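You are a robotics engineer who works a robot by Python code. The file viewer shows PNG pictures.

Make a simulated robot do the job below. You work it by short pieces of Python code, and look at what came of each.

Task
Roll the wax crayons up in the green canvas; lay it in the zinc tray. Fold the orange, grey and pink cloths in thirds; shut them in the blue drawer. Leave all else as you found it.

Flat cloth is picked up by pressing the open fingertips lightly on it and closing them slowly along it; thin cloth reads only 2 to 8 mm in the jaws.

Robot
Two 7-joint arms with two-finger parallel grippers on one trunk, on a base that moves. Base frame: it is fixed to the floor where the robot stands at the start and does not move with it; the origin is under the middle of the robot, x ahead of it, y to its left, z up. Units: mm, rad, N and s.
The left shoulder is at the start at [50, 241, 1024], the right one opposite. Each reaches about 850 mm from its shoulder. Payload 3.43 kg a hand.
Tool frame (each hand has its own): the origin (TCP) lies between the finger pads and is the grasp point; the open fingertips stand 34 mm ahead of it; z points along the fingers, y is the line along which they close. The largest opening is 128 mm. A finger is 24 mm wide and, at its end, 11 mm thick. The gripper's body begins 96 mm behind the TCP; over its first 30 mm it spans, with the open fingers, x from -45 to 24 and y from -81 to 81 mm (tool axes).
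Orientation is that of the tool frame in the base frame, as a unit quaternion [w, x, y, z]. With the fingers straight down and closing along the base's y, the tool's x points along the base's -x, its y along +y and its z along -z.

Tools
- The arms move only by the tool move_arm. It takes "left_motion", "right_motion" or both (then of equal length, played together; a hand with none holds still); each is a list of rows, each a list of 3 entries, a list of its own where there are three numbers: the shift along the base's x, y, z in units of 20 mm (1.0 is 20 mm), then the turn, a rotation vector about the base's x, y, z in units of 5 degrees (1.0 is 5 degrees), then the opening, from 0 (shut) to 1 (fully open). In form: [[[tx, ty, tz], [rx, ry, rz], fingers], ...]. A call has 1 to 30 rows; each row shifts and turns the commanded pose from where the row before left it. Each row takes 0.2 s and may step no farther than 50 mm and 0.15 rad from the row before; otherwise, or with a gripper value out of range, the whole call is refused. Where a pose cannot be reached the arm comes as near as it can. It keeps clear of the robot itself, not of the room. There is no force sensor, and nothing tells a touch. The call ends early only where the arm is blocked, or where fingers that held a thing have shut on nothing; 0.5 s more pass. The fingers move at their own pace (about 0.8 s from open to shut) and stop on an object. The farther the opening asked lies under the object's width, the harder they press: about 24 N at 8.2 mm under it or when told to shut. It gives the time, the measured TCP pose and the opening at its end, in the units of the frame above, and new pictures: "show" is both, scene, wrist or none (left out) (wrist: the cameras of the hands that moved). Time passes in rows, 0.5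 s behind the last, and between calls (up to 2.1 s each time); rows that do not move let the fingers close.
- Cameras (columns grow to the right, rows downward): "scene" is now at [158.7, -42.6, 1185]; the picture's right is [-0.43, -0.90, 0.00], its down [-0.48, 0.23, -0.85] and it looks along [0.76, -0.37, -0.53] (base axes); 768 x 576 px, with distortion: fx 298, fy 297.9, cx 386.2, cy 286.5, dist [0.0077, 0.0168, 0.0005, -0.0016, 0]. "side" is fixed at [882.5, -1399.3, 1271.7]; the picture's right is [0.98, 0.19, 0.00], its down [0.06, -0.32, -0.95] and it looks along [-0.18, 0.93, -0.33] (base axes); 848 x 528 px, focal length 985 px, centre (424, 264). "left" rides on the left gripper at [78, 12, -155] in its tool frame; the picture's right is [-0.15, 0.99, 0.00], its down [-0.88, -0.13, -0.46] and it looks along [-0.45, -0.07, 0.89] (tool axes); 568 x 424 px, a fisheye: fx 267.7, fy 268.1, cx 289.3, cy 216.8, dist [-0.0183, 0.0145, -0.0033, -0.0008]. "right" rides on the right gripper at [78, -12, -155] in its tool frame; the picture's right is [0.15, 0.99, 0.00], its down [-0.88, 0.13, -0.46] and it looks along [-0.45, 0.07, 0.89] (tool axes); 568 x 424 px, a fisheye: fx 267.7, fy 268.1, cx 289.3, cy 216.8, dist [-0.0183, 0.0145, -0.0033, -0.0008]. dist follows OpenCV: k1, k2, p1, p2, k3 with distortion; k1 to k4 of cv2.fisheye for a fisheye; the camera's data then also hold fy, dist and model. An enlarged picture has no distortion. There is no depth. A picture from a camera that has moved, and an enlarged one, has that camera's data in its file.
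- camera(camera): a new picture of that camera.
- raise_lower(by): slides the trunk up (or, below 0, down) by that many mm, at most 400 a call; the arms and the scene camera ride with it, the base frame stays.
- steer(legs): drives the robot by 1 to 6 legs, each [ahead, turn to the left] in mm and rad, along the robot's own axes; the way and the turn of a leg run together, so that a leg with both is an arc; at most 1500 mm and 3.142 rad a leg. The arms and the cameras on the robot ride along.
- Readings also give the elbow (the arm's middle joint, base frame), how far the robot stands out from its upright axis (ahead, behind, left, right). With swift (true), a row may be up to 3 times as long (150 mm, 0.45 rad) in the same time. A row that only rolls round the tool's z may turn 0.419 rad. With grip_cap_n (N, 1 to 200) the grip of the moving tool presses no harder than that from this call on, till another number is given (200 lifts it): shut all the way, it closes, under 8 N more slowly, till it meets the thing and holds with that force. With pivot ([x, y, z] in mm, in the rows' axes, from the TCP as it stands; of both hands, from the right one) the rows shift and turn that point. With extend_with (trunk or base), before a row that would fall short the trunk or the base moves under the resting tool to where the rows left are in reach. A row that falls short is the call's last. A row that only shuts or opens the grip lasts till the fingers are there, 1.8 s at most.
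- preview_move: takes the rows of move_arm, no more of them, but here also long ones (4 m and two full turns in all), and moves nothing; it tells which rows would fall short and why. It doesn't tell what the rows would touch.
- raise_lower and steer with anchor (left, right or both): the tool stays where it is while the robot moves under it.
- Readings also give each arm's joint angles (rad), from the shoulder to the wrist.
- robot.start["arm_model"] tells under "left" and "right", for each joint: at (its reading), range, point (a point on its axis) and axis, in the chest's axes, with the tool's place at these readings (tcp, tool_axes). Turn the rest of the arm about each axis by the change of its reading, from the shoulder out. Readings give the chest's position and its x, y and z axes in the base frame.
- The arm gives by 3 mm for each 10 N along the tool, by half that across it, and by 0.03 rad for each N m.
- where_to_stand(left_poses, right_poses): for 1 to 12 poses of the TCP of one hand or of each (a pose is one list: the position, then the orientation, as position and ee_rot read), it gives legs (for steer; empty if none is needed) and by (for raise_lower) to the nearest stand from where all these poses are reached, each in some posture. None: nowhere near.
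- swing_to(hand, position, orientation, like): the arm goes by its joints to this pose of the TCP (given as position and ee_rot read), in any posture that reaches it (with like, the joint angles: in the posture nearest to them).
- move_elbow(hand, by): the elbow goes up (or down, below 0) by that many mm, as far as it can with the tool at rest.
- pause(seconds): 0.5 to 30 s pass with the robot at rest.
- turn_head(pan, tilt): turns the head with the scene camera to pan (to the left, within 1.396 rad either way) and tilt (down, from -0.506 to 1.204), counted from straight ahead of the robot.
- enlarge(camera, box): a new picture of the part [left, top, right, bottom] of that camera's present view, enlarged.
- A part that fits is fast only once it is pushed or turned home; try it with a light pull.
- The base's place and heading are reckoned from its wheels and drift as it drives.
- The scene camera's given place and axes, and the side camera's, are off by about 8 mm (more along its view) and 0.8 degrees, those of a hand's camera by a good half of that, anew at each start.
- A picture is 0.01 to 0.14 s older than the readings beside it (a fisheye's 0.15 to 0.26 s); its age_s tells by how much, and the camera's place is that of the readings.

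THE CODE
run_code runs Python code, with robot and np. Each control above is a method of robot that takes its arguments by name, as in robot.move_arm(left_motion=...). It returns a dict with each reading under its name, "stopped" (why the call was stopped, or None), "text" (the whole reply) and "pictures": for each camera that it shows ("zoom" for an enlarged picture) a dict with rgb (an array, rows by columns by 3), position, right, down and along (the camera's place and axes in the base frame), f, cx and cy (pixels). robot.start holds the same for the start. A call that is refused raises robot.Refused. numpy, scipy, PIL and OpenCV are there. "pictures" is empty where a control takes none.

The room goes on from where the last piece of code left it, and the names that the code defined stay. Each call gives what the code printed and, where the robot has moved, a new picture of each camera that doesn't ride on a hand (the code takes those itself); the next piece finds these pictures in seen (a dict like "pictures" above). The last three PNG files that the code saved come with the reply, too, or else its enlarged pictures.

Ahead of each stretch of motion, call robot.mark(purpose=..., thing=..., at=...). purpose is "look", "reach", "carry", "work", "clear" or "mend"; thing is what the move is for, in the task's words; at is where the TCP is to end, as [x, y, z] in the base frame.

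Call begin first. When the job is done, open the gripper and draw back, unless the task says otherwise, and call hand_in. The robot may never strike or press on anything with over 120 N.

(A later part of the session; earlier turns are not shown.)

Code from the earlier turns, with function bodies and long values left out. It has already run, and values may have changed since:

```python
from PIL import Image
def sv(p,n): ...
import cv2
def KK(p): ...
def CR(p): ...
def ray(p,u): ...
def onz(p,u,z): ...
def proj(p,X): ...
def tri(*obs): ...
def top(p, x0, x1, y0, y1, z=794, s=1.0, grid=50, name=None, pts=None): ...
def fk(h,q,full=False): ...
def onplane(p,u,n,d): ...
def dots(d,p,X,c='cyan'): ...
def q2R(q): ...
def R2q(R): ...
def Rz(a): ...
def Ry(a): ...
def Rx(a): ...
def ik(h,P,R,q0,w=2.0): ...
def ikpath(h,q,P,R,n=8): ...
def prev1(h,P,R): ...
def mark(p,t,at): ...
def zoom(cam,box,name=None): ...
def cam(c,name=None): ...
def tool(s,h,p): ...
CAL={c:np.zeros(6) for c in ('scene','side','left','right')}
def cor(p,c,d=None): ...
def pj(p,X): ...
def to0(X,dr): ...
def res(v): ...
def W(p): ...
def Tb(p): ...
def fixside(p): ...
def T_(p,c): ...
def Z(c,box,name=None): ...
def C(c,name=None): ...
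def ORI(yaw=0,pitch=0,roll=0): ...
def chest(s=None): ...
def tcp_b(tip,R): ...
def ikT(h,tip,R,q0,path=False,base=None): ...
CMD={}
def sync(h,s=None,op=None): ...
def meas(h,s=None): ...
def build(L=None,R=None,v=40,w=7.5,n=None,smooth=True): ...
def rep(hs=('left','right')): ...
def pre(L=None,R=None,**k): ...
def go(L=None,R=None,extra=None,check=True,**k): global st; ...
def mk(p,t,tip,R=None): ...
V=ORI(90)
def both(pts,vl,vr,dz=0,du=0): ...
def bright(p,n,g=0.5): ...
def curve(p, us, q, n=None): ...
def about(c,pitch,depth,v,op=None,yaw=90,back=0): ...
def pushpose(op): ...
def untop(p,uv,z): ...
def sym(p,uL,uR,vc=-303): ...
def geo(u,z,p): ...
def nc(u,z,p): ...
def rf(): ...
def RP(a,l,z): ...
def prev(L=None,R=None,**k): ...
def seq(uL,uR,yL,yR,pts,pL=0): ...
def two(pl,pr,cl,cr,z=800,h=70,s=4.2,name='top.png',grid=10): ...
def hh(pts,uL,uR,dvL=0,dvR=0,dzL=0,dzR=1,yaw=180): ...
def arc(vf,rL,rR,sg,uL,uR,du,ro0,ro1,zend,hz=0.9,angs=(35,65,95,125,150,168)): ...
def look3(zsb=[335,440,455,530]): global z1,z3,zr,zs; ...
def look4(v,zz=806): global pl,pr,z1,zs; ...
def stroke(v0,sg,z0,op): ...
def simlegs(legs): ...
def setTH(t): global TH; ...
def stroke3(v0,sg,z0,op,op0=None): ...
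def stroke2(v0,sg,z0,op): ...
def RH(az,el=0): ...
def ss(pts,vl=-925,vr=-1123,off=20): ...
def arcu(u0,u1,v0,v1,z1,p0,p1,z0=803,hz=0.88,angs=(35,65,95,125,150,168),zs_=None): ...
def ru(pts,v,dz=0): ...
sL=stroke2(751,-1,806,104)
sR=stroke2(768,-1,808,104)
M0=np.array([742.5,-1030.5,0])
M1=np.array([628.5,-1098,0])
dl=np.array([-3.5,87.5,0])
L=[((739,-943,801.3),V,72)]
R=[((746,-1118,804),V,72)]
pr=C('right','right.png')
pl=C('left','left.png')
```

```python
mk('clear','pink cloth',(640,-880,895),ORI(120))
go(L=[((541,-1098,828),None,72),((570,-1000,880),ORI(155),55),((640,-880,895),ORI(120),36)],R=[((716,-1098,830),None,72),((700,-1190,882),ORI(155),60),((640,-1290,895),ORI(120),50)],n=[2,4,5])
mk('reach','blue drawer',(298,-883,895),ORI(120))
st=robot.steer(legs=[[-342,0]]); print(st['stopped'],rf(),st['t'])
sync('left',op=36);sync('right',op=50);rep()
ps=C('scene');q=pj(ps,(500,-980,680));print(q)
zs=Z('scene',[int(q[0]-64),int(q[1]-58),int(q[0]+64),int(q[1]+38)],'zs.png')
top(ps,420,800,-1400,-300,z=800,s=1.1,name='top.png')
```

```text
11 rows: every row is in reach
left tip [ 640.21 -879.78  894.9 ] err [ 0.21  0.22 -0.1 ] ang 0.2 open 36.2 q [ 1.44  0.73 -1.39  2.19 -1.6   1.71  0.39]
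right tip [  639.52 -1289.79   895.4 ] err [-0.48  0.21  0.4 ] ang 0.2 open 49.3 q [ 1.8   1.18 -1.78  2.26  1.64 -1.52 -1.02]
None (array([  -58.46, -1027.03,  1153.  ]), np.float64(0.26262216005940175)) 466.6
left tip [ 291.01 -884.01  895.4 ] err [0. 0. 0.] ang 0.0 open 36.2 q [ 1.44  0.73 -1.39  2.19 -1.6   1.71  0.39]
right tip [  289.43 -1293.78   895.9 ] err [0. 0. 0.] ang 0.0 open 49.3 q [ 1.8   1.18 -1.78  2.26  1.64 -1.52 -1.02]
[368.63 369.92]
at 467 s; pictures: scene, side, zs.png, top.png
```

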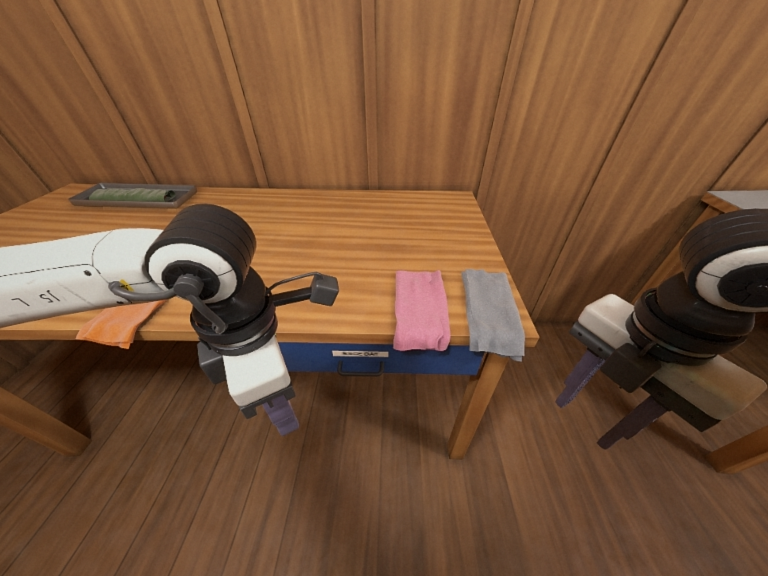

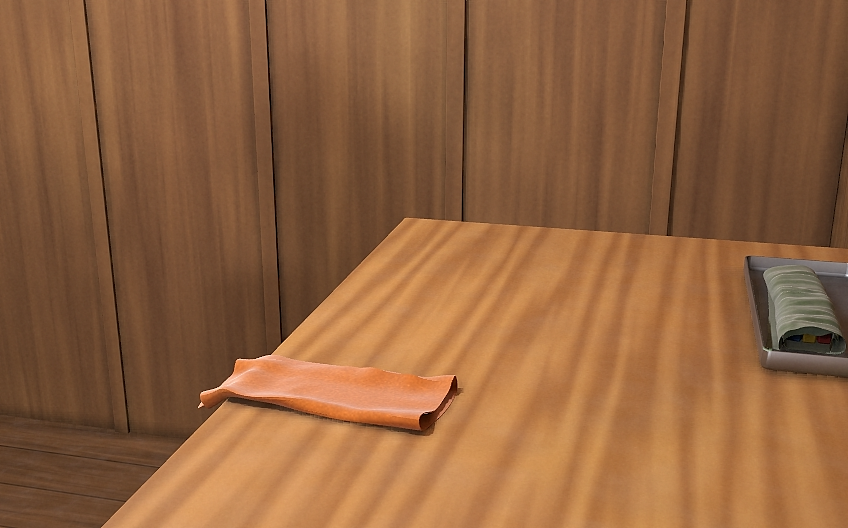

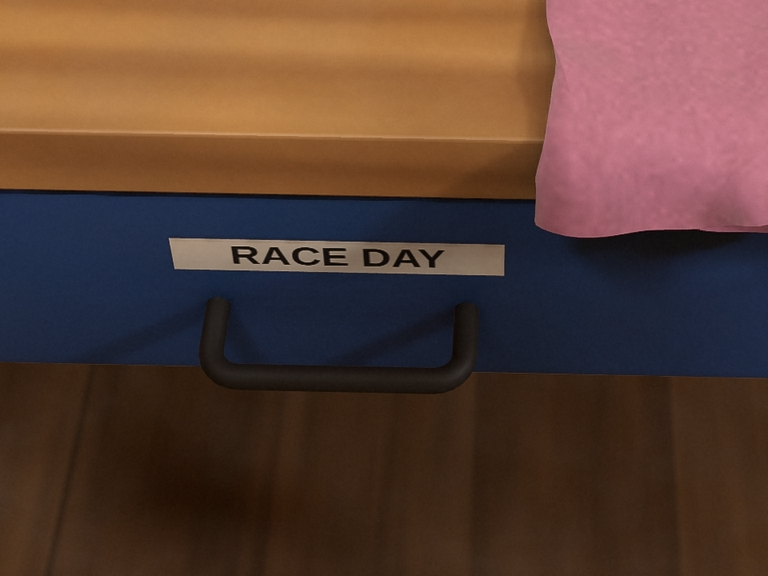

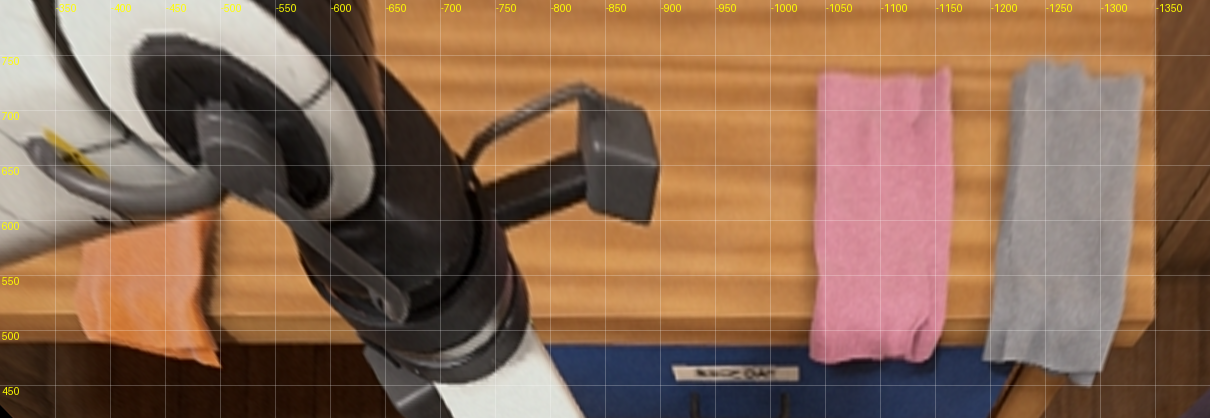

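```python
for uf in (514,522,530):
    r=onplane(zs,[(217,303),(465,310),(169,238),(504,245),(300,365),(300,193)],np.array([1,0,0]),uf);print(uf,np.round(r).tolist(),np.round(onz(zs,[(340,378),(340,365),(340,391)],r[0][2])).tolist())
print(onz(zs,[(300,134)],798))
pl=C('left','left.png');print(proj(pl,[(490,-965,680)]))
pr=C('right','right.png');print(proj(pr,[(490,-965,680)]))
```

```text
514 [[514.0, -911.0, 693.0], [514.0, -1011.0, 691.0], [514.0, -897.0, 735.0], [514.0, -1026.0, 734.0], [514.0, -942.0, 649.0], [514.0, -950.0, 764.0]] [[481.0, -963.0, 693.0], [487.0, -963.0, 693.0], [475.0, -964.0, 693.0]]
522 [[522.0, -909.0, 681.0], [522.0, -1011.0, 679.0], [522.0, -895.0, 724.0], [522.0, -1026.0, 723.0], [522.0, -940.0, 637.0], [522.0, -948.0, 754.0]] [[488.0, -962.0, 681.0], [494.0, -962.0, 681.0], [483.0, -963.0, 681.0]]
530 [[530.0, -907.0, 669.0], [530.0, -1010.0, 667.0], [530.0, -892.0, 714.0], [530.0, -1026.0, 713.0], [530.0, -939.0, 624.0], [530.0, -947.0, 744.0]] [[496.0, -961.0, 669.0], [502.0, -961.0, 669.0], [490.0, -962.0, 669.0]]
[ 514.58 -951.67  798.  ]
[[186.72  48.28]]
[[110.94 219.41]]
at 467 s; pictures: left.png, right.png
```

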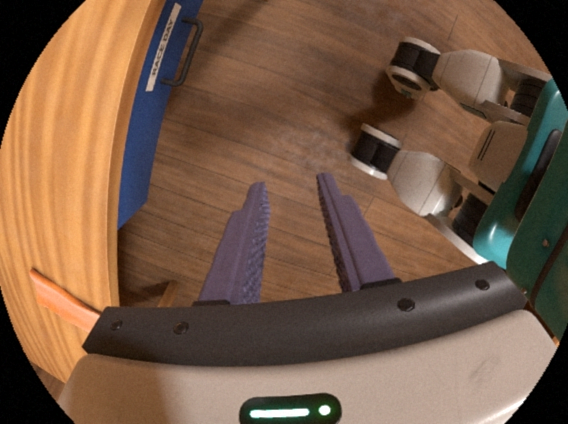

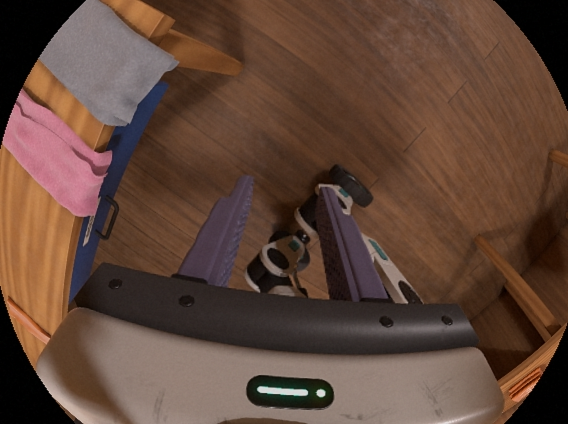

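```python
rep()
pl=C('left','l.png'); pr=C('right','r.png'); ps=C('scene','s.png')
```

```text
left tip [ 291.01 -884.01  895.4 ] err [0. 0. 0.] ang 0.0 open 36.2 q [ 1.44  0.73 -1.39  2.19 -1.6   1.71  0.39]
right tip [  289.43 -1293.78   895.9 ] err [0. 0. 0.] ang 0.0 open 49.3 q [ 1.8   1.18 -1.78  2.26  1.64 -1.52 -1.02]
at 467 s; pictures: l.png, r.png, s.png
```

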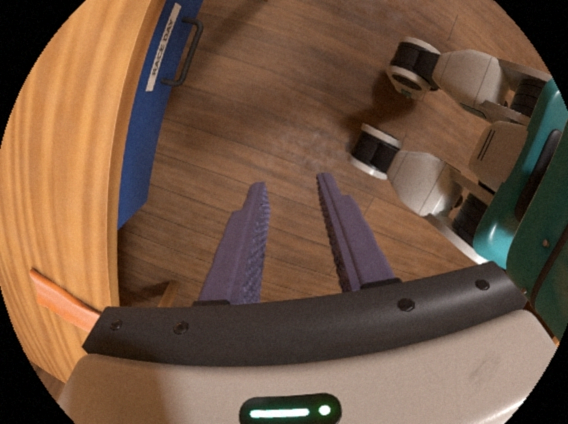

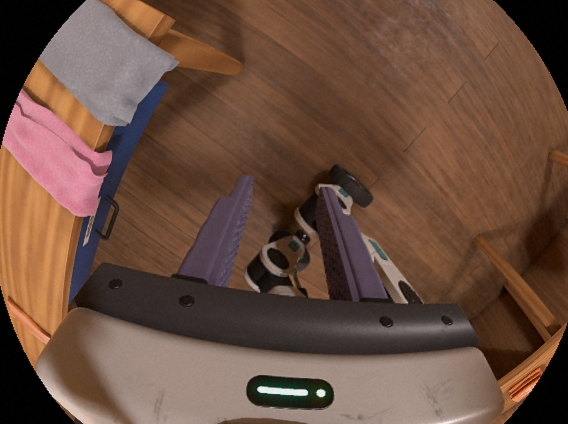

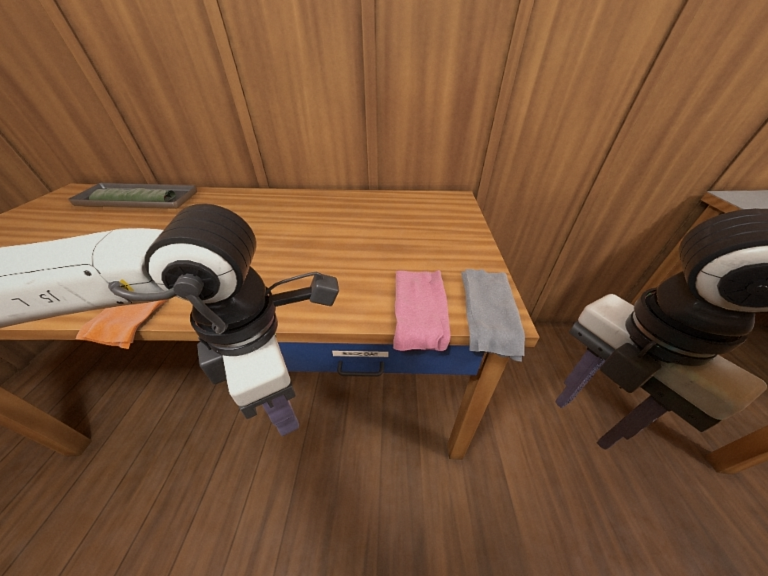

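```python
zl=Z('left',[140,0,240,100],'zl.png'); zr=Z('right',[70,180,140,260],'zr.png'); zs=Z('scene',[320,335,410,390],'zs.png')
for p in (zl,zr,zs): print(p['position'],p['rgb'].shape,p['f'])
```

```text
[ 318.54 -949.94 1076.69] (568, 568, 3) 727.0
[  335.87 -1356.97  1083.04] (568, 568, 3) 1210.2
[   97.82 -1025.47  1303.08] (576, 768, 3) 2546.8
at 467 s; pictures: zl.png, zr.png, zs.png
```

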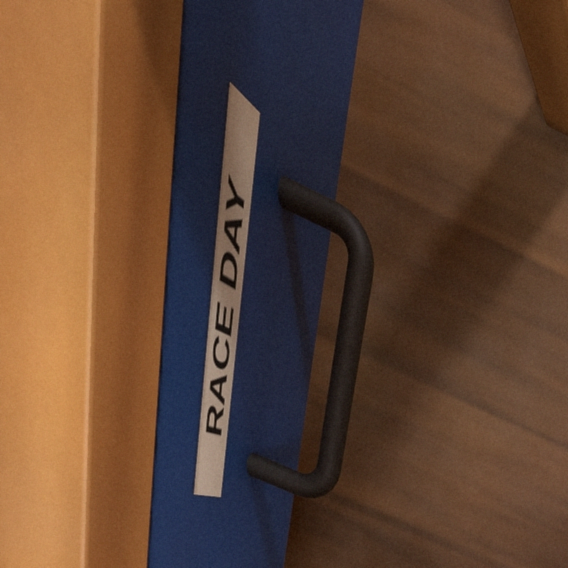

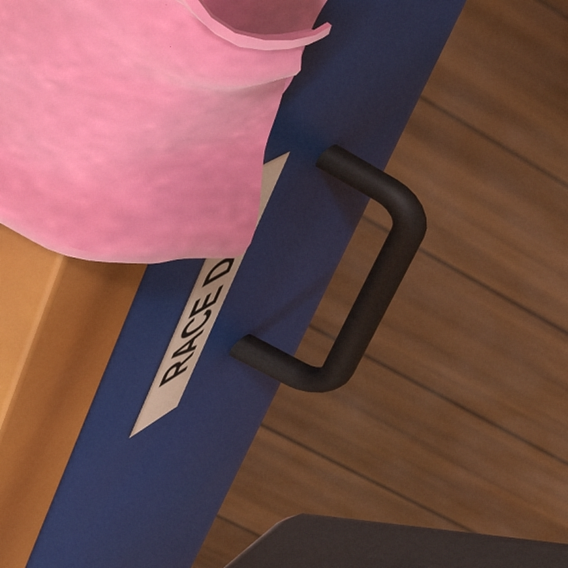

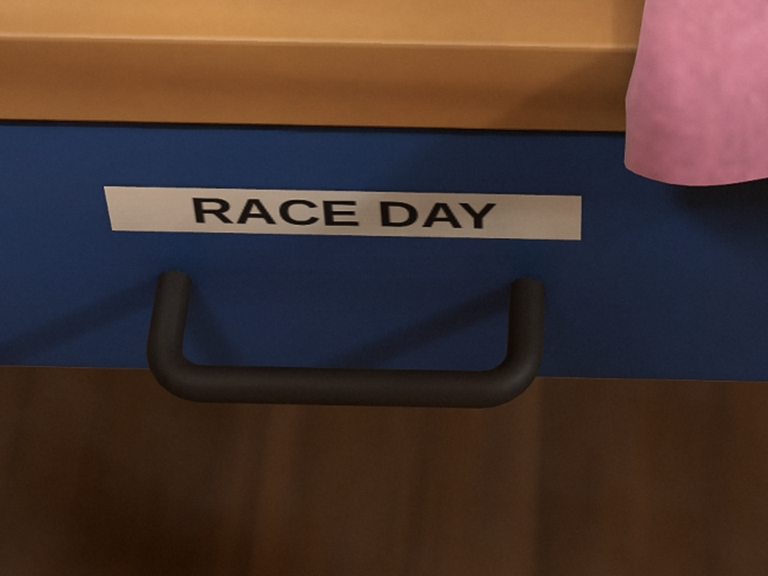

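```python
pts={'labTL':((194,495),(130,437),(104,186)),'labBL':((220,497),(177,407),(112,231)),'labBR':((260,113),(289,152),(581,240)),
'legL':((252,463),(239,346),(176,279)),'legR':((283,190),(327,156),(528,287)),'cornL':((325,487),(333,385),(160,386)),'cornR':((361,231),(418,204),(527,393))}
for k,(a,b,c) in pts.items():
    print(k,'LR',*tri((zl,[a]),(zr,[b])),'| all',*tri((zl,[a]),(zr,[b]),(zs,[c])))
print('table lower edge', onplane(zl,[(150,550),(165,280),(183,10)],[1,0,0],515), onplane(zl,[(85,550),(93,280),(100,10)],[1,0,0],515))
```

```text
labTL LR [ 516.14 -891.43  725.02] [1.98 1.98] | all [ 516.04 -893.94  728.13] [3.96 0.76 3.27]
labBL LR [ 515.84 -891.68  705.79] [1.91 1.91] | all [ 515.67 -894.07  708.73] [3.67 0.85 2.9 ]
labBR LR [  513.89 -1024.07   707.34] [2.23 2.23] | all [  514.29 -1025.14   709.48] [3.79 0.96 2.89]
legL LR [ 515.81 -907.69  682.61] [2.19 2.19] | all [ 515.79 -909.83  685.64] [3.95 1.01 3.  ]
legR LR [  514.73 -1009.29   683.15] [1.94 1.94] | all [  515.1  -1010.39   685.45] [3.53 0.71 2.86]
cornL LR [ 482.6  -910.21  681.1 ] [1.66 1.66] | all [ 483.13 -910.9   683.01] [2.92 0.77 2.43]
cornR LR [  483.83 -1008.48   680.58] [1.79 1.79] | all [  483.85 -1010.14   682.82] [3.25 0.98 2.54]
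table lower edge [[  515.    -869.24   749.97]
 [  515.    -960.18   750.05]
 [  515.   -1030.57   748.67]] [[  515.    -869.67   786.27]
 [  515.    -950.89   785.08]
 [  515.   -1013.41   784.55]]
at 467 s; pictures: none, as the robot has not moved
```

```python
a=onz(zl,[(339,400),(355,290)],682); b=onz(zr,[(375,295),(352,345)],682); print(a,b)
RD=ORI(90,30); dD=RD[:,2]; print(dD,RD[:,1],RD[:,0])
BAR=np.array([481,-959.5,682.]); G=BAR+14*dD
print(prev(L=[(G-65*dD,RD),(G,RD),(G+[-100,0,0],RD),(G+[-200,0,0],ORI(90,15)),(G+[-280,0,0],ORI(90,5)),(G+[-330,0,0],ORI(90,-5))]))
```

```text
[[ 480.02 -946.87  682.  ]
 [ 480.21 -988.23  682.  ]] [[ 484.72 -961.33  682.  ]
 [ 484.24 -933.64  682.  ]]
[ 0.5   0.   -0.87] [-0.87  0.   -0.5 ] [-0. -1. -0.]
every row is in reach
at 467 s; pictures: scene, side
```

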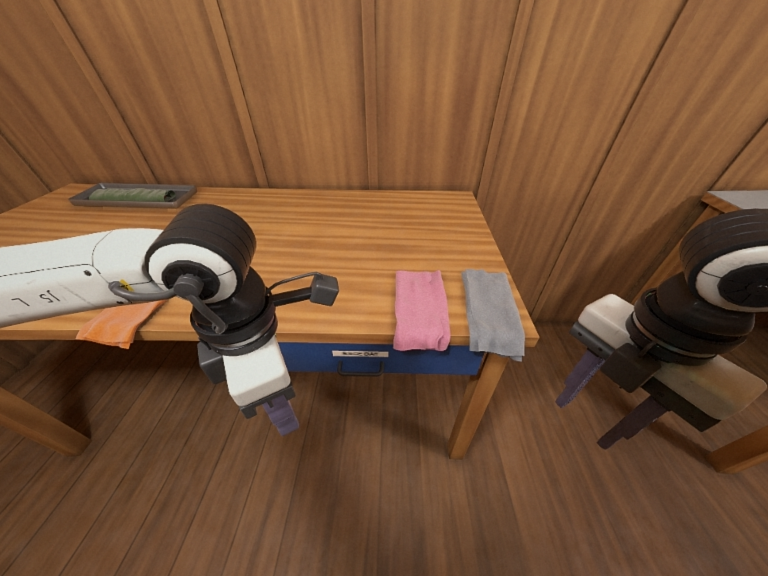

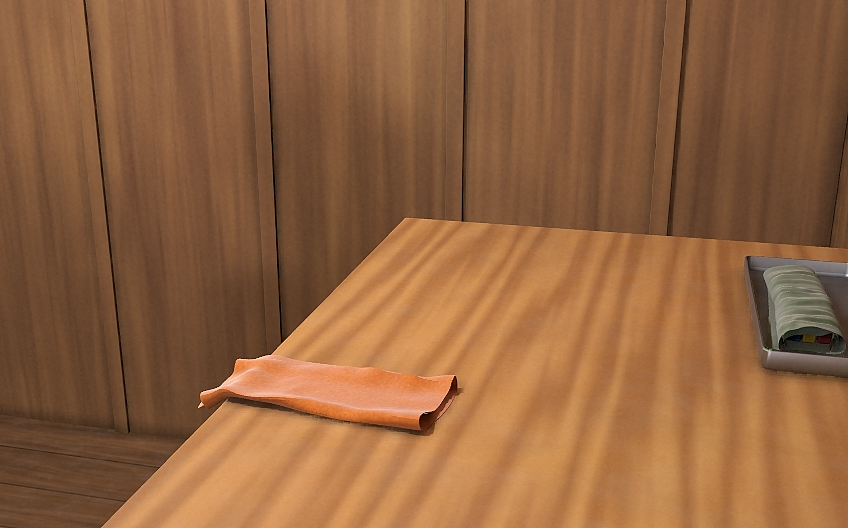

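```python
mk('reach','blue drawer',G,RD)
go(L=[(G-60*dD,RD,30)],n=[9])
pl2=C('left','l.png'); zl2=Z('left',[200,90,380,260],'zl.png')
print(proj(pl2,[BAR,[515.5,-908.5,682.5],[515.5,-1009.5,682.5]]))
```

```text
9 rows: every row is in reach
left tip [ 458.61 -959.43  721.18] err [ 0.61  0.07 -0.66] ang 0.4 open 30.3 q [ 1.21  0.4  -1.79  1.74 -2.52  1.26  0.02]
[[292.66 171.46]
 [270.87 217.72]
 [251.13 119.66]]
at 469 s; pictures: scene, side, l.png, zl.png
```

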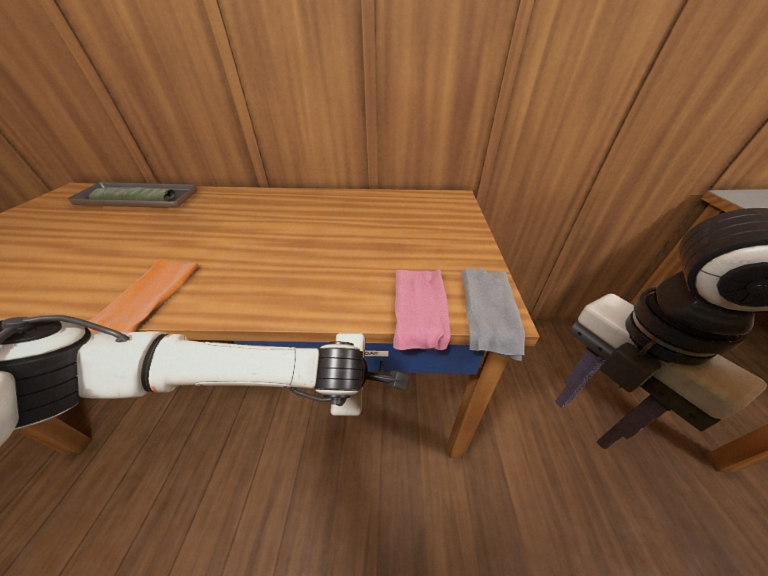

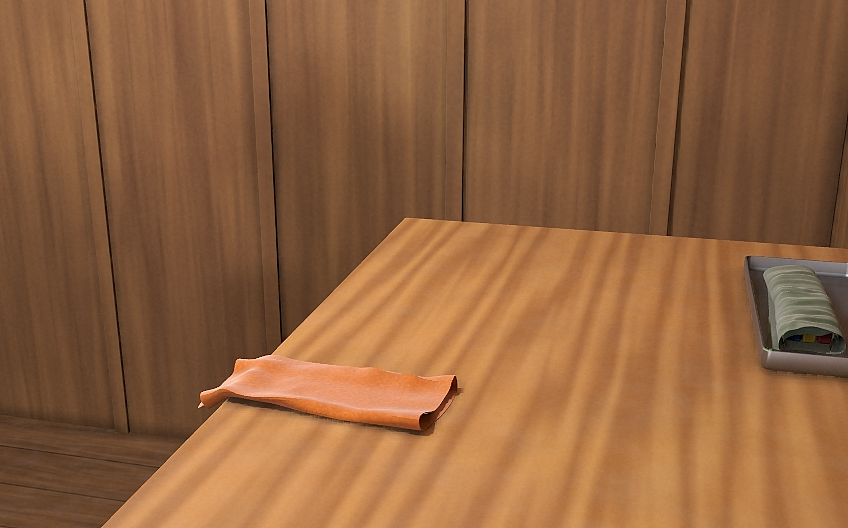

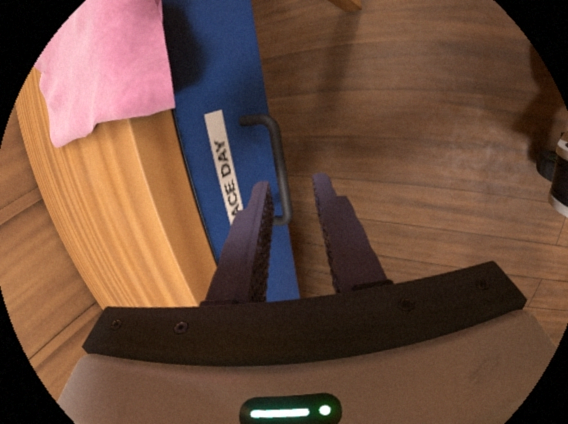

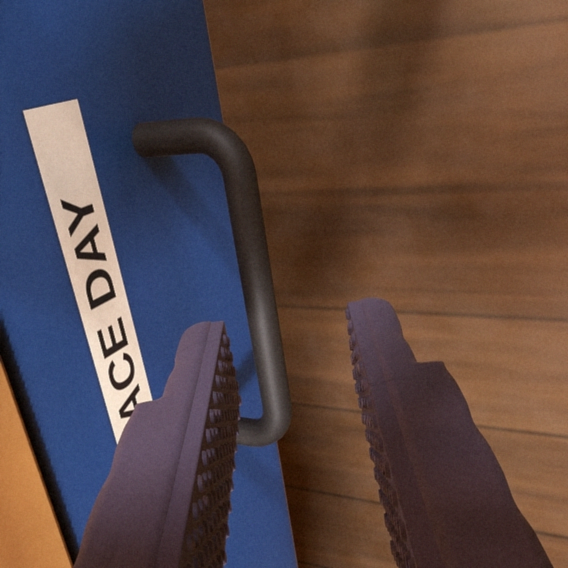

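```python
new={'labBR':(78,99),'labTR':(24,109),'legR':(137,139),'cornR':(228,143),'cornL':(274,428)}
old={'labBR':((260,113),(289,152),(581,240)),'labTR':((231,82),None,(581,196)),'legR':pts['legR'],'cornR':pts['cornR'],'cornL':pts['cornL']}
for k in new:
    a,b,c=old[k]
    print(k,'L-L2',*tri((zl,[a]),(zl2,[new[k]])),'| S-L2',*tri((zs,[c]),(zl2,[new[k]])),'| R-L2',*(tri((zr,[b]),(zl2,[new[k]])) if b else ''))
p,R_=meas('left'); print(p, pl2['position'])
for y in (-15,15): print(pj(zl2,p+y*R_[:,1]+12*R_[:,0]),pj(zl2,p+y*R_[:,1]))
```

```text
labBR L-L2 [  503.38 -1022.9    726.42] [3.12 3.12] | S-L2 [  504.04 -1025.87   728.43] [0.39 0.39] | R-L2 [  515.95 -1025.82   713.07] [2.43 2.43]
labTR L-L2 [  503.71 -1023.32   743.99] [2.95 2.95] | S-L2 [  508.63 -1025.86   741.8 ] [0.22 0.22] | R-L2
legR L-L2 [  504.4  -1009.3    705.86] [4.26 4.26] | S-L2 [  496.52 -1013.     718.28] [0.96 0.96] | R-L2 [  516.57 -1012.25   691.25] [3.52 3.52]
cornR L-L2 [  473.87 -1007.1    706.99] [3.57 3.57] | S-L2 [  446.79 -1014.17   747.92] [1.6 1.6] | R-L2 [  488.16 -1007.91   684.56] [4.06 4.06]
cornL L-L2 [ 481.91 -914.32  693.32] [6.39 6.39] | S-L2 [ 489.59 -911.36  684.93] [4.11 4.11] | R-L2 [ 482.2  -921.4   696.18] [4.05 4.05]
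[ 458.61 -959.43  721.18] [  360.45 -1031.95   873.79]
[226.99 312.55] [235.3  355.69]
[343.65 295.65] [348.79 339.72]
at 469 s; pictures: none, as the robot has not moved
```

```python
print('scene edge',onz(zs,[(20,35),(300,42),(600,47)],798))
print('L1 edge',onz(zl,[(85,550),(93,280),(100,10)],798))
print('R edge',onz(zr,[(60,265),(5,392)],798))
zl3=Z('left',[100,100,260,310],'zl3.png')
for u0 in (500,505,510,515):
    print(u0)
    for nm,p,i in (('L1',zl,0),('R',zr,1),('S',zs,2)):
        print('  ',nm,onplane(p,[pts['legR'][i],pts['legL'][i],pts['labBR'][i]],[1,0,0],u0).round(1).tolist())
    print('   L2',onplane(zl2,[new['legR'],new['labBR']],[1,0,0],u0).round(1).tolist())
```

```text
scene edge [[  514.32  -882.8    798.  ]
 [  513.47  -954.17   798.  ]
 [  513.37 -1030.33   798.  ]]
L1 edge [[  507.06  -872.91   798.  ]
 [  506.3   -950.84   798.  ]
 [  505.96 -1010.49   798.  ]]
R edge [[  510.6  -1032.55   798.  ]
 [  512.9   -979.55   798.  ]]
500
   L1 [[500.0, -1005.4, 708.6], [500.0, -910.8, 709.7], [500.0, -1019.6, 729.1]]
   R [[500.0, -1040.9, 720.4], [500.0, -951.5, 722.6], [500.0, -1053.4, 741.4]]
   S [[500.0, -1012.0, 712.3], [500.0, -916.3, 713.4], [500.0, -1026.2, 734.3]]
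   L2 [[500.0, -1013.4, 715.0], [500.0, -1025.7, 732.4]]
505
   L1 [[505.0, -1006.9, 698.5], [505.0, -909.7, 699.5], [505.0, -1021.5, 719.5]]
   R [[505.0, -1031.3, 709.3], [505.0, -939.1, 711.6], [505.0, -1044.1, 731.0]]
   S [[505.0, -1011.9, 705.0], [505.0, -914.9, 706.0], [505.0, -1026.3, 727.2]]
   L2 [[505.0, -1012.8, 709.3], [505.0, -1025.4, 727.4]]
510
   L1 [[510.0, -1008.4, 688.3], [510.0, -908.6, 689.4], [510.0, -1023.4, 710.0]]
   R [[510.0, -1021.7, 698.3], [510.0, -926.8, 700.6], [510.0, -1034.9, 720.6]]
   S [[510.0, -1011.7, 697.7], [510.0, -913.5, 698.7], [510.0, -1026.3, 720.1]]
   L2 [[510.0, -1012.1, 703.7], [510.0, -1025.2, 722.3]]
515
   L1 [[515.0, -1010.0, 678.2], [515.0, -907.5, 679.3], [515.0, -1025.3, 700.4]]
   R [[515.0, -1012.0, 687.3], [515.0, -914.4, 689.6], [515.0, -1025.6, 710.2]]
   S [[515.0, -1011.5, 690.3], [515.0, -912.2, 691.4], [515.0, -1026.3, 713.1]]
   L2 [[515.0, -1011.4, 698.0], [515.0, -1025.0, 717.2]]
at 469 s; pictures: zl3.png
```

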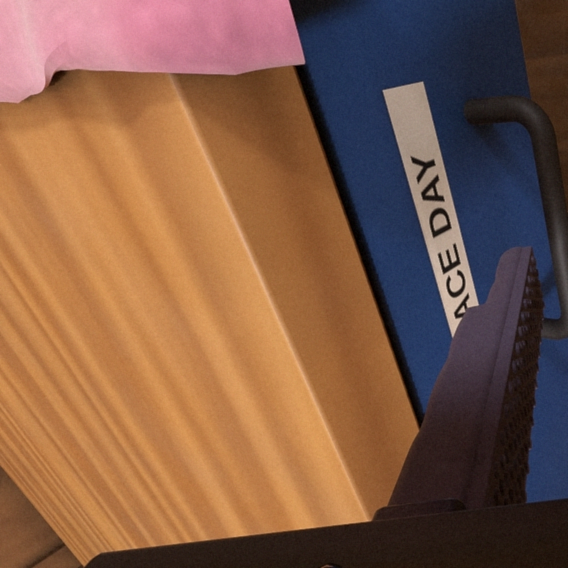

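```python
print('L2 edge',onz(zl3,[(175,80),(270,300),(363,512)],798))
print('L2 lower edge',onplane(zl3,[(298,80),(360,270),(415,425)],[1,0,0],513))
print('S lower edge',onplane(zs,[(20,121),(300,125),(600,130)],[1,0,0],513))
print('R lower edge',onplane(zr,[(145,265),(30,555)],[1,0,0],513))
print(CAL['left'],CAL['right'])
# distance from size: outer length of U, bar diameter
for z in (675,682,689,696,703):
    A=onz(zl2,[(200,119),(262,446),(237,247),(268,244),(254,280)],z)
    B=onz(zs,[(147,350),(545,350),(350,386)],z); 
    print(z,'L2 len',round(abs(A[0][1]-A[1][1]),1),'bar',A[4].round(1),'| S len',round(abs(B[0][1]-B[1][1]),1),B[2].round(1),'| R',onz(zr,[(375,295)],z).round(1),'| L1',onz(zl,[(347,345)],z).round(1))
```

```text
L2 edge [[  514.54 -1036.68   798.  ]
 [  516.72  -977.87   798.  ]
 [  518.93  -891.75   798.  ]]
L2 lower edge [[  513.   -1032.23   767.1 ]
 [  513.    -974.92   769.08]
 [  513.    -911.23   769.44]]
S lower edge [[  513.    -878.45   764.54]
 [  513.    -952.09   764.73]
 [  513.   -1030.8    764.64]]
R lower edge [[  513.   -1006.78   761.33]
 [  513.    -865.97   762.64]]
[-2.98  1.34 10.37 -0.1  -0.1   0.22] [ 2.29 -1.66  1.79 -0.06 -0.03 -0.19]
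675 L2 len 117.2 bar [ 498.9 -961.3  675. ] | S len 112.5 [ 492.  -962.3  675. ] | R [ 487.3 -954.4  675. ] | L1 [ 483.  -968.4  675. ]
682 L2 len 113.0 bar [ 494.  -963.8  682. ] | S len 111.3 [ 487.6 -963.   682. ] | R [ 484.7 -961.3  682. ] | L1 [ 480.1 -968.1  682. ]
689 L2 len 108.9 bar [ 489.1 -966.2  689. ] | S len 110.0 [ 483.2 -963.7  689. ] | R [ 482.1 -968.2  689. ] | L1 [ 477.3 -967.8  689. ]
696 L2 len 104.8 bar [ 484.2 -968.7  696. ] | S len 108.8 [ 478.8 -964.4  696. ] | R [ 479.5 -975.1  696. ] | L1 [ 474.4 -967.5  696. ]
703 L2 len 100.7 bar [ 479.4 -971.2  703. ] | S len 107.5 [ 474.5 -965.1  703. ] | R [ 476.9 -982.1  703. ] | L1 [ 471.5 -967.2  703. ]
at 469 s; pictures: none, as the robot has not moved
```

```python
BAR=np.array([484.5,-960.5,693.5]); G=BAR+13*dD
mk('reach','blue drawer',G,RD)
go(L=[(G-29*dD,RD,25),(G,RD,25)],n=[2,3])
zl2=Z('left',[200,90,380,260],'zl.png')
```

```text
5 rows: every row is in reach
left tip [ 492.09 -960.21  681.16] err [ 1.09  0.29 -1.08] ang 0.2 open 24.1 q [ 1.16  0.35 -1.79  1.52 -2.53  1.12 -0.05]
at 470 s; pictures: scene, side, zl.png
```

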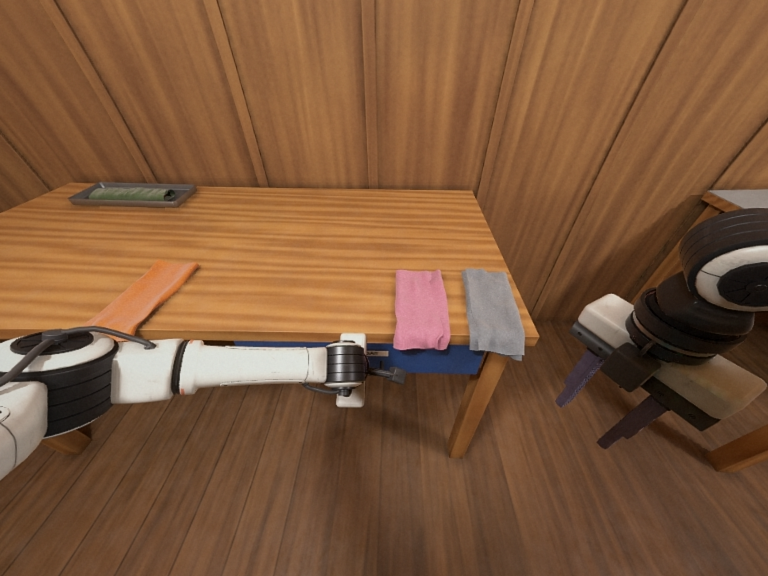

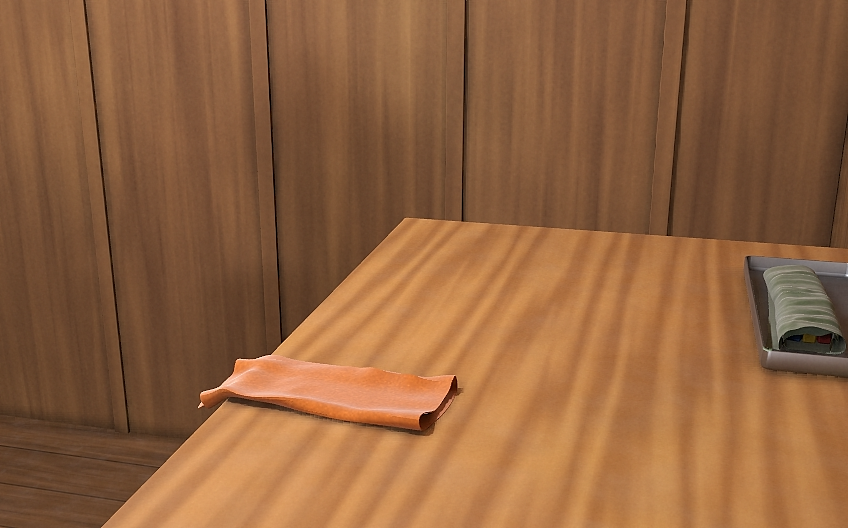

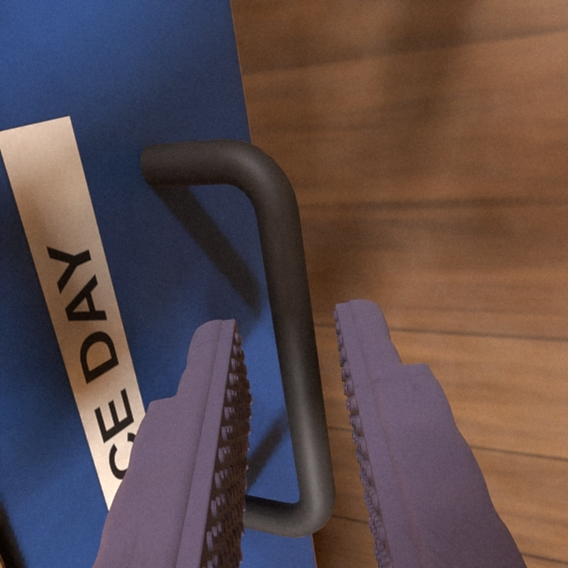

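```python
p,R_=meas('left')
for z in (682,686,690,694,698):
    A=onz(zl2,[(210,139),(300,536),(297,350),(275,350),(318,350)],z)
    print(z,'len',round(abs(A[0][1]-A[1][1]),1),'bar',A[2].round(1),'tool',((A[2]-p)@R_).round(1))
```

```text
682 len 114.9 bar [ 490.1 -959.8  682. ] tool [-0.4  1.3 -1.7]
686 len 111.9 bar [ 487.6 -961.7  686. ] tool [ 1.5  1.5 -6.4]
690 len 108.9 bar [ 485.1 -963.6  690. ] tool [  3.4   1.7 -11.2]
694 len 105.9 bar [ 482.5 -965.5  694. ] tool [  5.3   1.8 -15.9]
698 len 102.9 bar [ 480.  -967.3  698. ] tool [  7.2   2.  -20.6]
at 470 s; pictures: none, as the robot has not moved
```

```python
G=np.array([491.5,-960.2,678.5])
go(L=[(G,RD,25)],n=[1]) if False else None
go(L=[(G,RD,14),(G,RD,0)],n=[1,1])
mk('work','blue drawer',G+[-140,0,0],RD)
if 6<st['left_opening']<13:
    go(L=[(G+[-14,0,0],RD,0)],n=[3])
    p,_=meas('left')
    if p[0]-CMD['left'][0][0]<6: go(L=[(G+[-140,0,0],RD,0)],n=[9])
pl=C('left','l.png')
```

```text
2 rows: every row is in reach
left tip [ 492.81 -959.79  678.19] err [ 1.31  0.41 -0.31] ang 0.2 open 9.9 q [ 1.15  0.34 -1.79  1.51 -2.54  1.11 -0.05]
3 rows: every row is in reach
left tip [ 482.21 -959.73  678.16] err [ 4.71  0.47 -0.34] ang 0.5 open 9.9 q [ 1.15  0.35 -1.81  1.56 -2.57  1.13 -0.01]
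9 rows: every row is in reach
left tip [ 356.24 -958.89  678.52] err [4.74 1.31 0.02] ang 0.9 open 9.9 q [ 1.06  0.42 -1.91  1.96 -2.78  1.4   0.26]
at 475 s; pictures: scene, side, l.png
```

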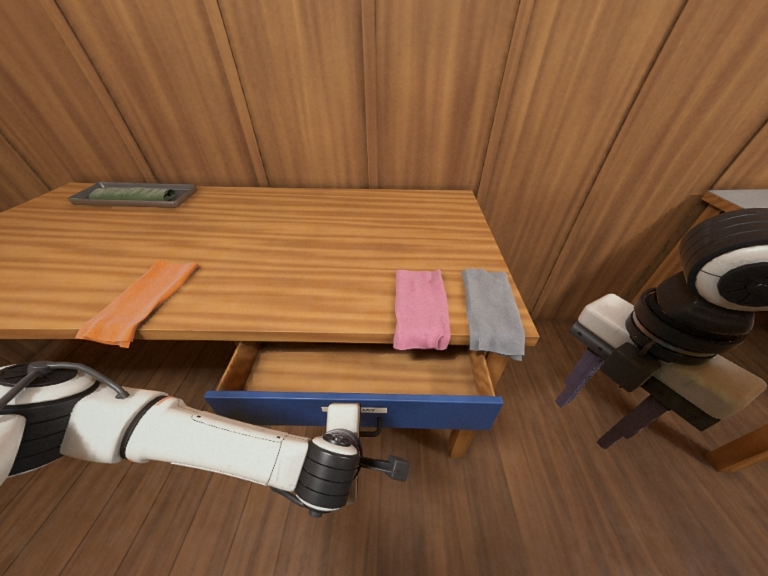

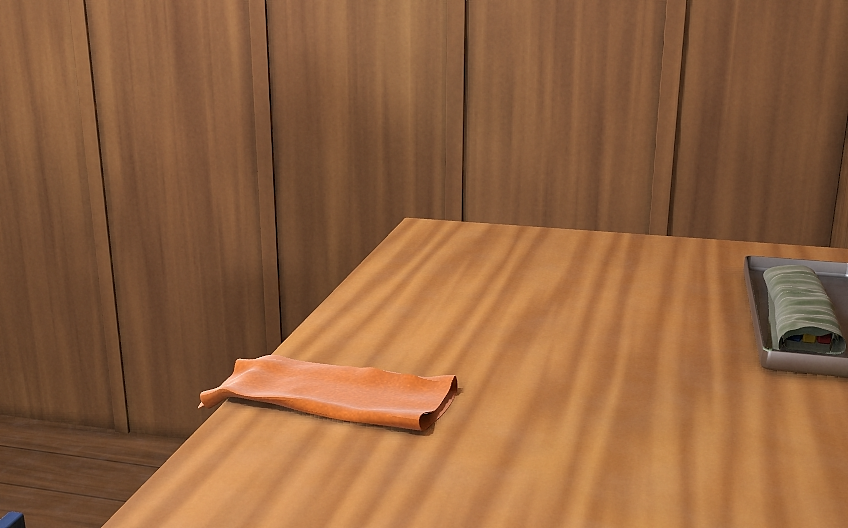

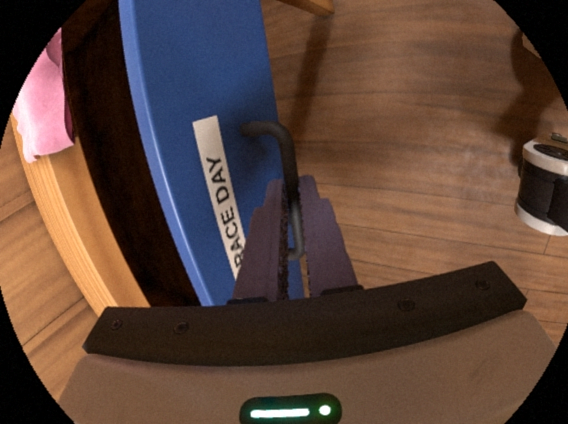

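```python
def bright(p,name,g=0.5):
    Image.fromarray((255*(p['rgb']/255.)**g).astype(np.uint8)).save(name)
zs=Z('scene',[195,320,525,440]); bright(zs,'zs.png',0.7)
zl=Z('left',[30,0,250,320]); bright(zl,'zl.png',0.4)
pr=C('right'); bright(pr,'r.png',0.6)
```

```text
at 475 s; pictures: zs.png, zl.png, r.png
```

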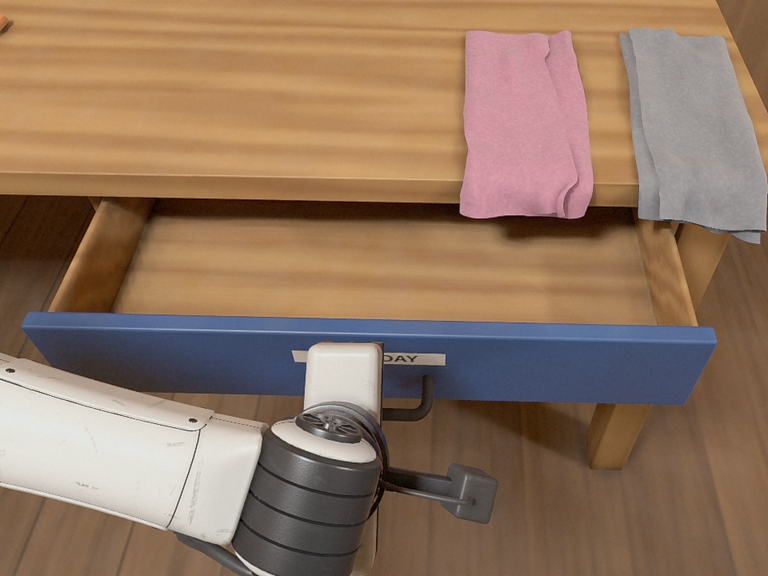

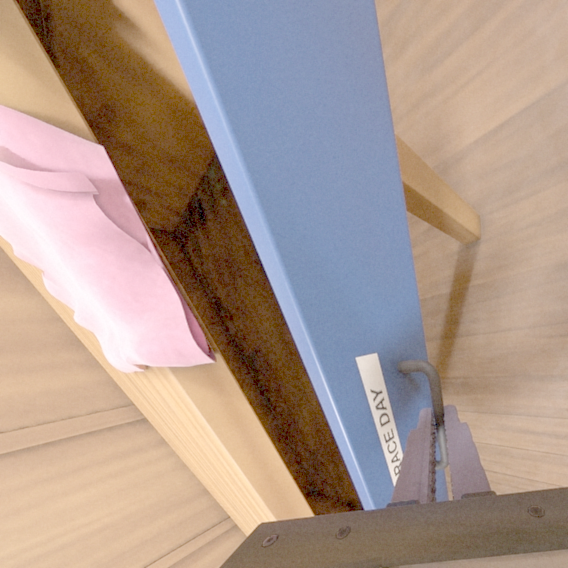

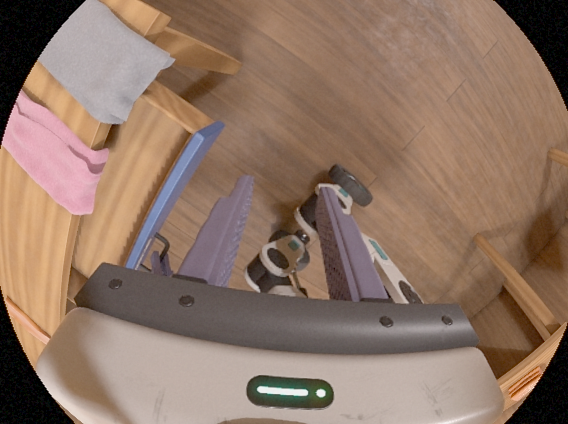

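```python
ims=[Z('left',[40,40,190,320]) for i in range(8)]
za=dict(ims[0]); av=np.mean([p['rgb'] for p in ims],0); av=cv2.GaussianBlur(av,(0,0),1.5)
Image.fromarray((255*np.clip(av/70,0,1)**0.6).astype(np.uint8)).save('za.png')
print('front top corners',onz(zs,[(27,313),(713,327),(23,325),(717,340)],760))
print('side tops',onz(zs,[(49,310),(103,199),(697,325),(668,222)],745))
for z in (630,640,650,660):
    print(z,'floor edges',onz(zs,[(113,311),(155,201),(657,323),(635,215)],z).round(0).tolist(),'corner',onz(zl,[(178,232),(215,160)],z).round(0).tolist())
print('front bottom',onplane(zs,[(686,404),(400,401)],[1,0,0],378))
```

```text
front top corners [[  396.45  -674.07   760.  ]
 [  394.61 -1247.29   760.  ]
 [  385.73  -675.72   760.  ]
 [  383.29 -1247.47   760.  ]]
side tops [[  407.79  -682.04   745.  ]
 [  527.56  -683.2    745.  ]
 [  404.33 -1240.23   745.  ]
 [  510.8  -1239.4    745.  ]]
630 floor edges [[471.0, -678.0, 630.0], [614.0, -676.0, 630.0], [469.0, -1244.0, 630.0], [605.0, -1247.0, 630.0]] corner [[889.0, -1258.0, 630.0], [659.0, -1257.0, 630.0]]
640 floor edges [[466.0, -683.0, 640.0], [606.0, -681.0, 640.0], [463.0, -1240.0, 640.0], [597.0, -1244.0, 640.0]] corner [[857.0, -1247.0, 640.0], [639.0, -1246.0, 640.0]]
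650 floor edges [[460.0, -689.0, 650.0], [599.0, -686.0, 650.0], [458.0, -1237.0, 650.0], [590.0, -1240.0, 650.0]] corner [[826.0, -1235.0, 650.0], [619.0, -1234.0, 650.0]]
660 floor edges [[455.0, -694.0, 660.0], [591.0, -691.0, 660.0], [452.0, -1234.0, 660.0], [582.0, -1237.0, 660.0]] corner [[794.0, -1224.0, 660.0], [599.0, -1223.0, 660.0]]
front bottom [[  378.   -1246.63   650.74]
 [  378.    -984.25   645.94]]
at 475 s; pictures: za.png
```

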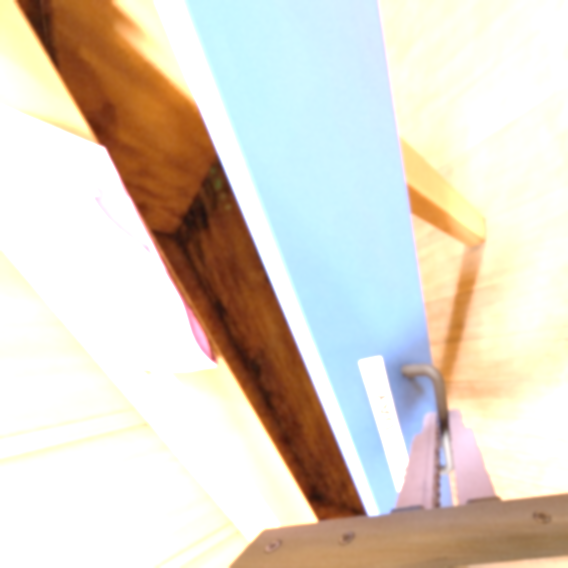

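```python
pr=C('right'); print('leg feet',onz(pr,[(478,237),(551,154),(238,68)],0).round(0))
print(st['text']); print(rf())
```

```text
leg feet [[ -943. -1498.     0.]
 [ -983. -2241.     0.]
 [  559. -1309.     0.]]
t: 474.9
left_position: [274.5, -979.2, 707.7]
left_ee_rot: [0.181, -0.66, 0.702, -0.195]
left_opening: 9.9
left_joint angles: [1.056, 0.424, -1.906, 1.957, -2.782, 1.401, 0.264]
left_elbow: [195.0, -689.0, 1004.0]
right_position: [204.3, -1310.2, 929.2]
right_ee_rot: [0.0, 0.848, -0.531, 0.0]
right_opening: 49.3
right_joint angles: [1.801, 1.182, -1.782, 2.257, 1.639, -1.518, -1.021]
right_elbow: [26.0, -1552.0, 1180.0]
left joints allow a turn about the tool's z of: [3.84, -2.967]
trunk travel left (down, up): [-324.0, 77.0]
robot x, y, heading: [-122.2, -1024.6, -0.063]
stands out: [430.0, 280.0, 420.0, 580.0]
chest position: [-124.7, -1020.9, 1153.0]
chest axes: [[0.9981, -0.0617, -0.0004], [0.0617, 0.9981, -0.0001], [0.0004, 0.0001, 1.0]]
head pan, tilt: [-0.002, 0.723]
(array([  -56.77, -1026.92,  1153.  ]), np.float64(0.26262216005940175))
at 475 s; pictures: none, as the robot has not moved
```

```python
cm=[x.copy() if hasattr(x,'copy') else x for x in CMD['left']]; o0,h0=rf(); pm0=meas('left')[0]
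mk('work','blue drawer',G+[-250,0,0],RD)
st=robot.steer(legs=[[-110,0]]); print(st['stopped'],st['text'][:200])
o1,h1=rf(); print(o0,h0,o1,h1)
sync('right',op=50)
CMD['left']=[Rz(h1-h0)@(cm[0]-o0)*[1,1,0]+[o1[0],o1[1],cm[0][2]],Rz(h1-h0)@cm[1],0]
rep()
pl=C('left','l.png')
```

```text
None t: 476.3
left_position: [159.3, -971.1, 707.8]
left_ee_rot: [0.178, -0.661, 0.704, -0.19]
left_opening: 9.9
left_joint angles: [1.056, 0.426, -1.906, 1.965, -2.77, 1.41, 0.264]
left_elbow: [85.0, -681
[  -56.77 -1026.92  1153.  ] 0.26262216005940175 [ -168.11 -1026.9   1153.  ] 0.21079868285577488
left tip [ 240.4  -958.37  678.41] err [ 0.19  2.18 -0.09] ang 0.3 open 9.9 q [ 1.06  0.43 -1.91  1.97 -2.77  1.41  0.26]
right tip [  179.32 -1294.1    895.5 ] err [0. 0. 0.] ang 0.0 open 49.3 q [ 1.8   1.18 -1.78  2.26  1.64 -1.52 -1.02]
at 476 s; pictures: scene, side, l.png
```

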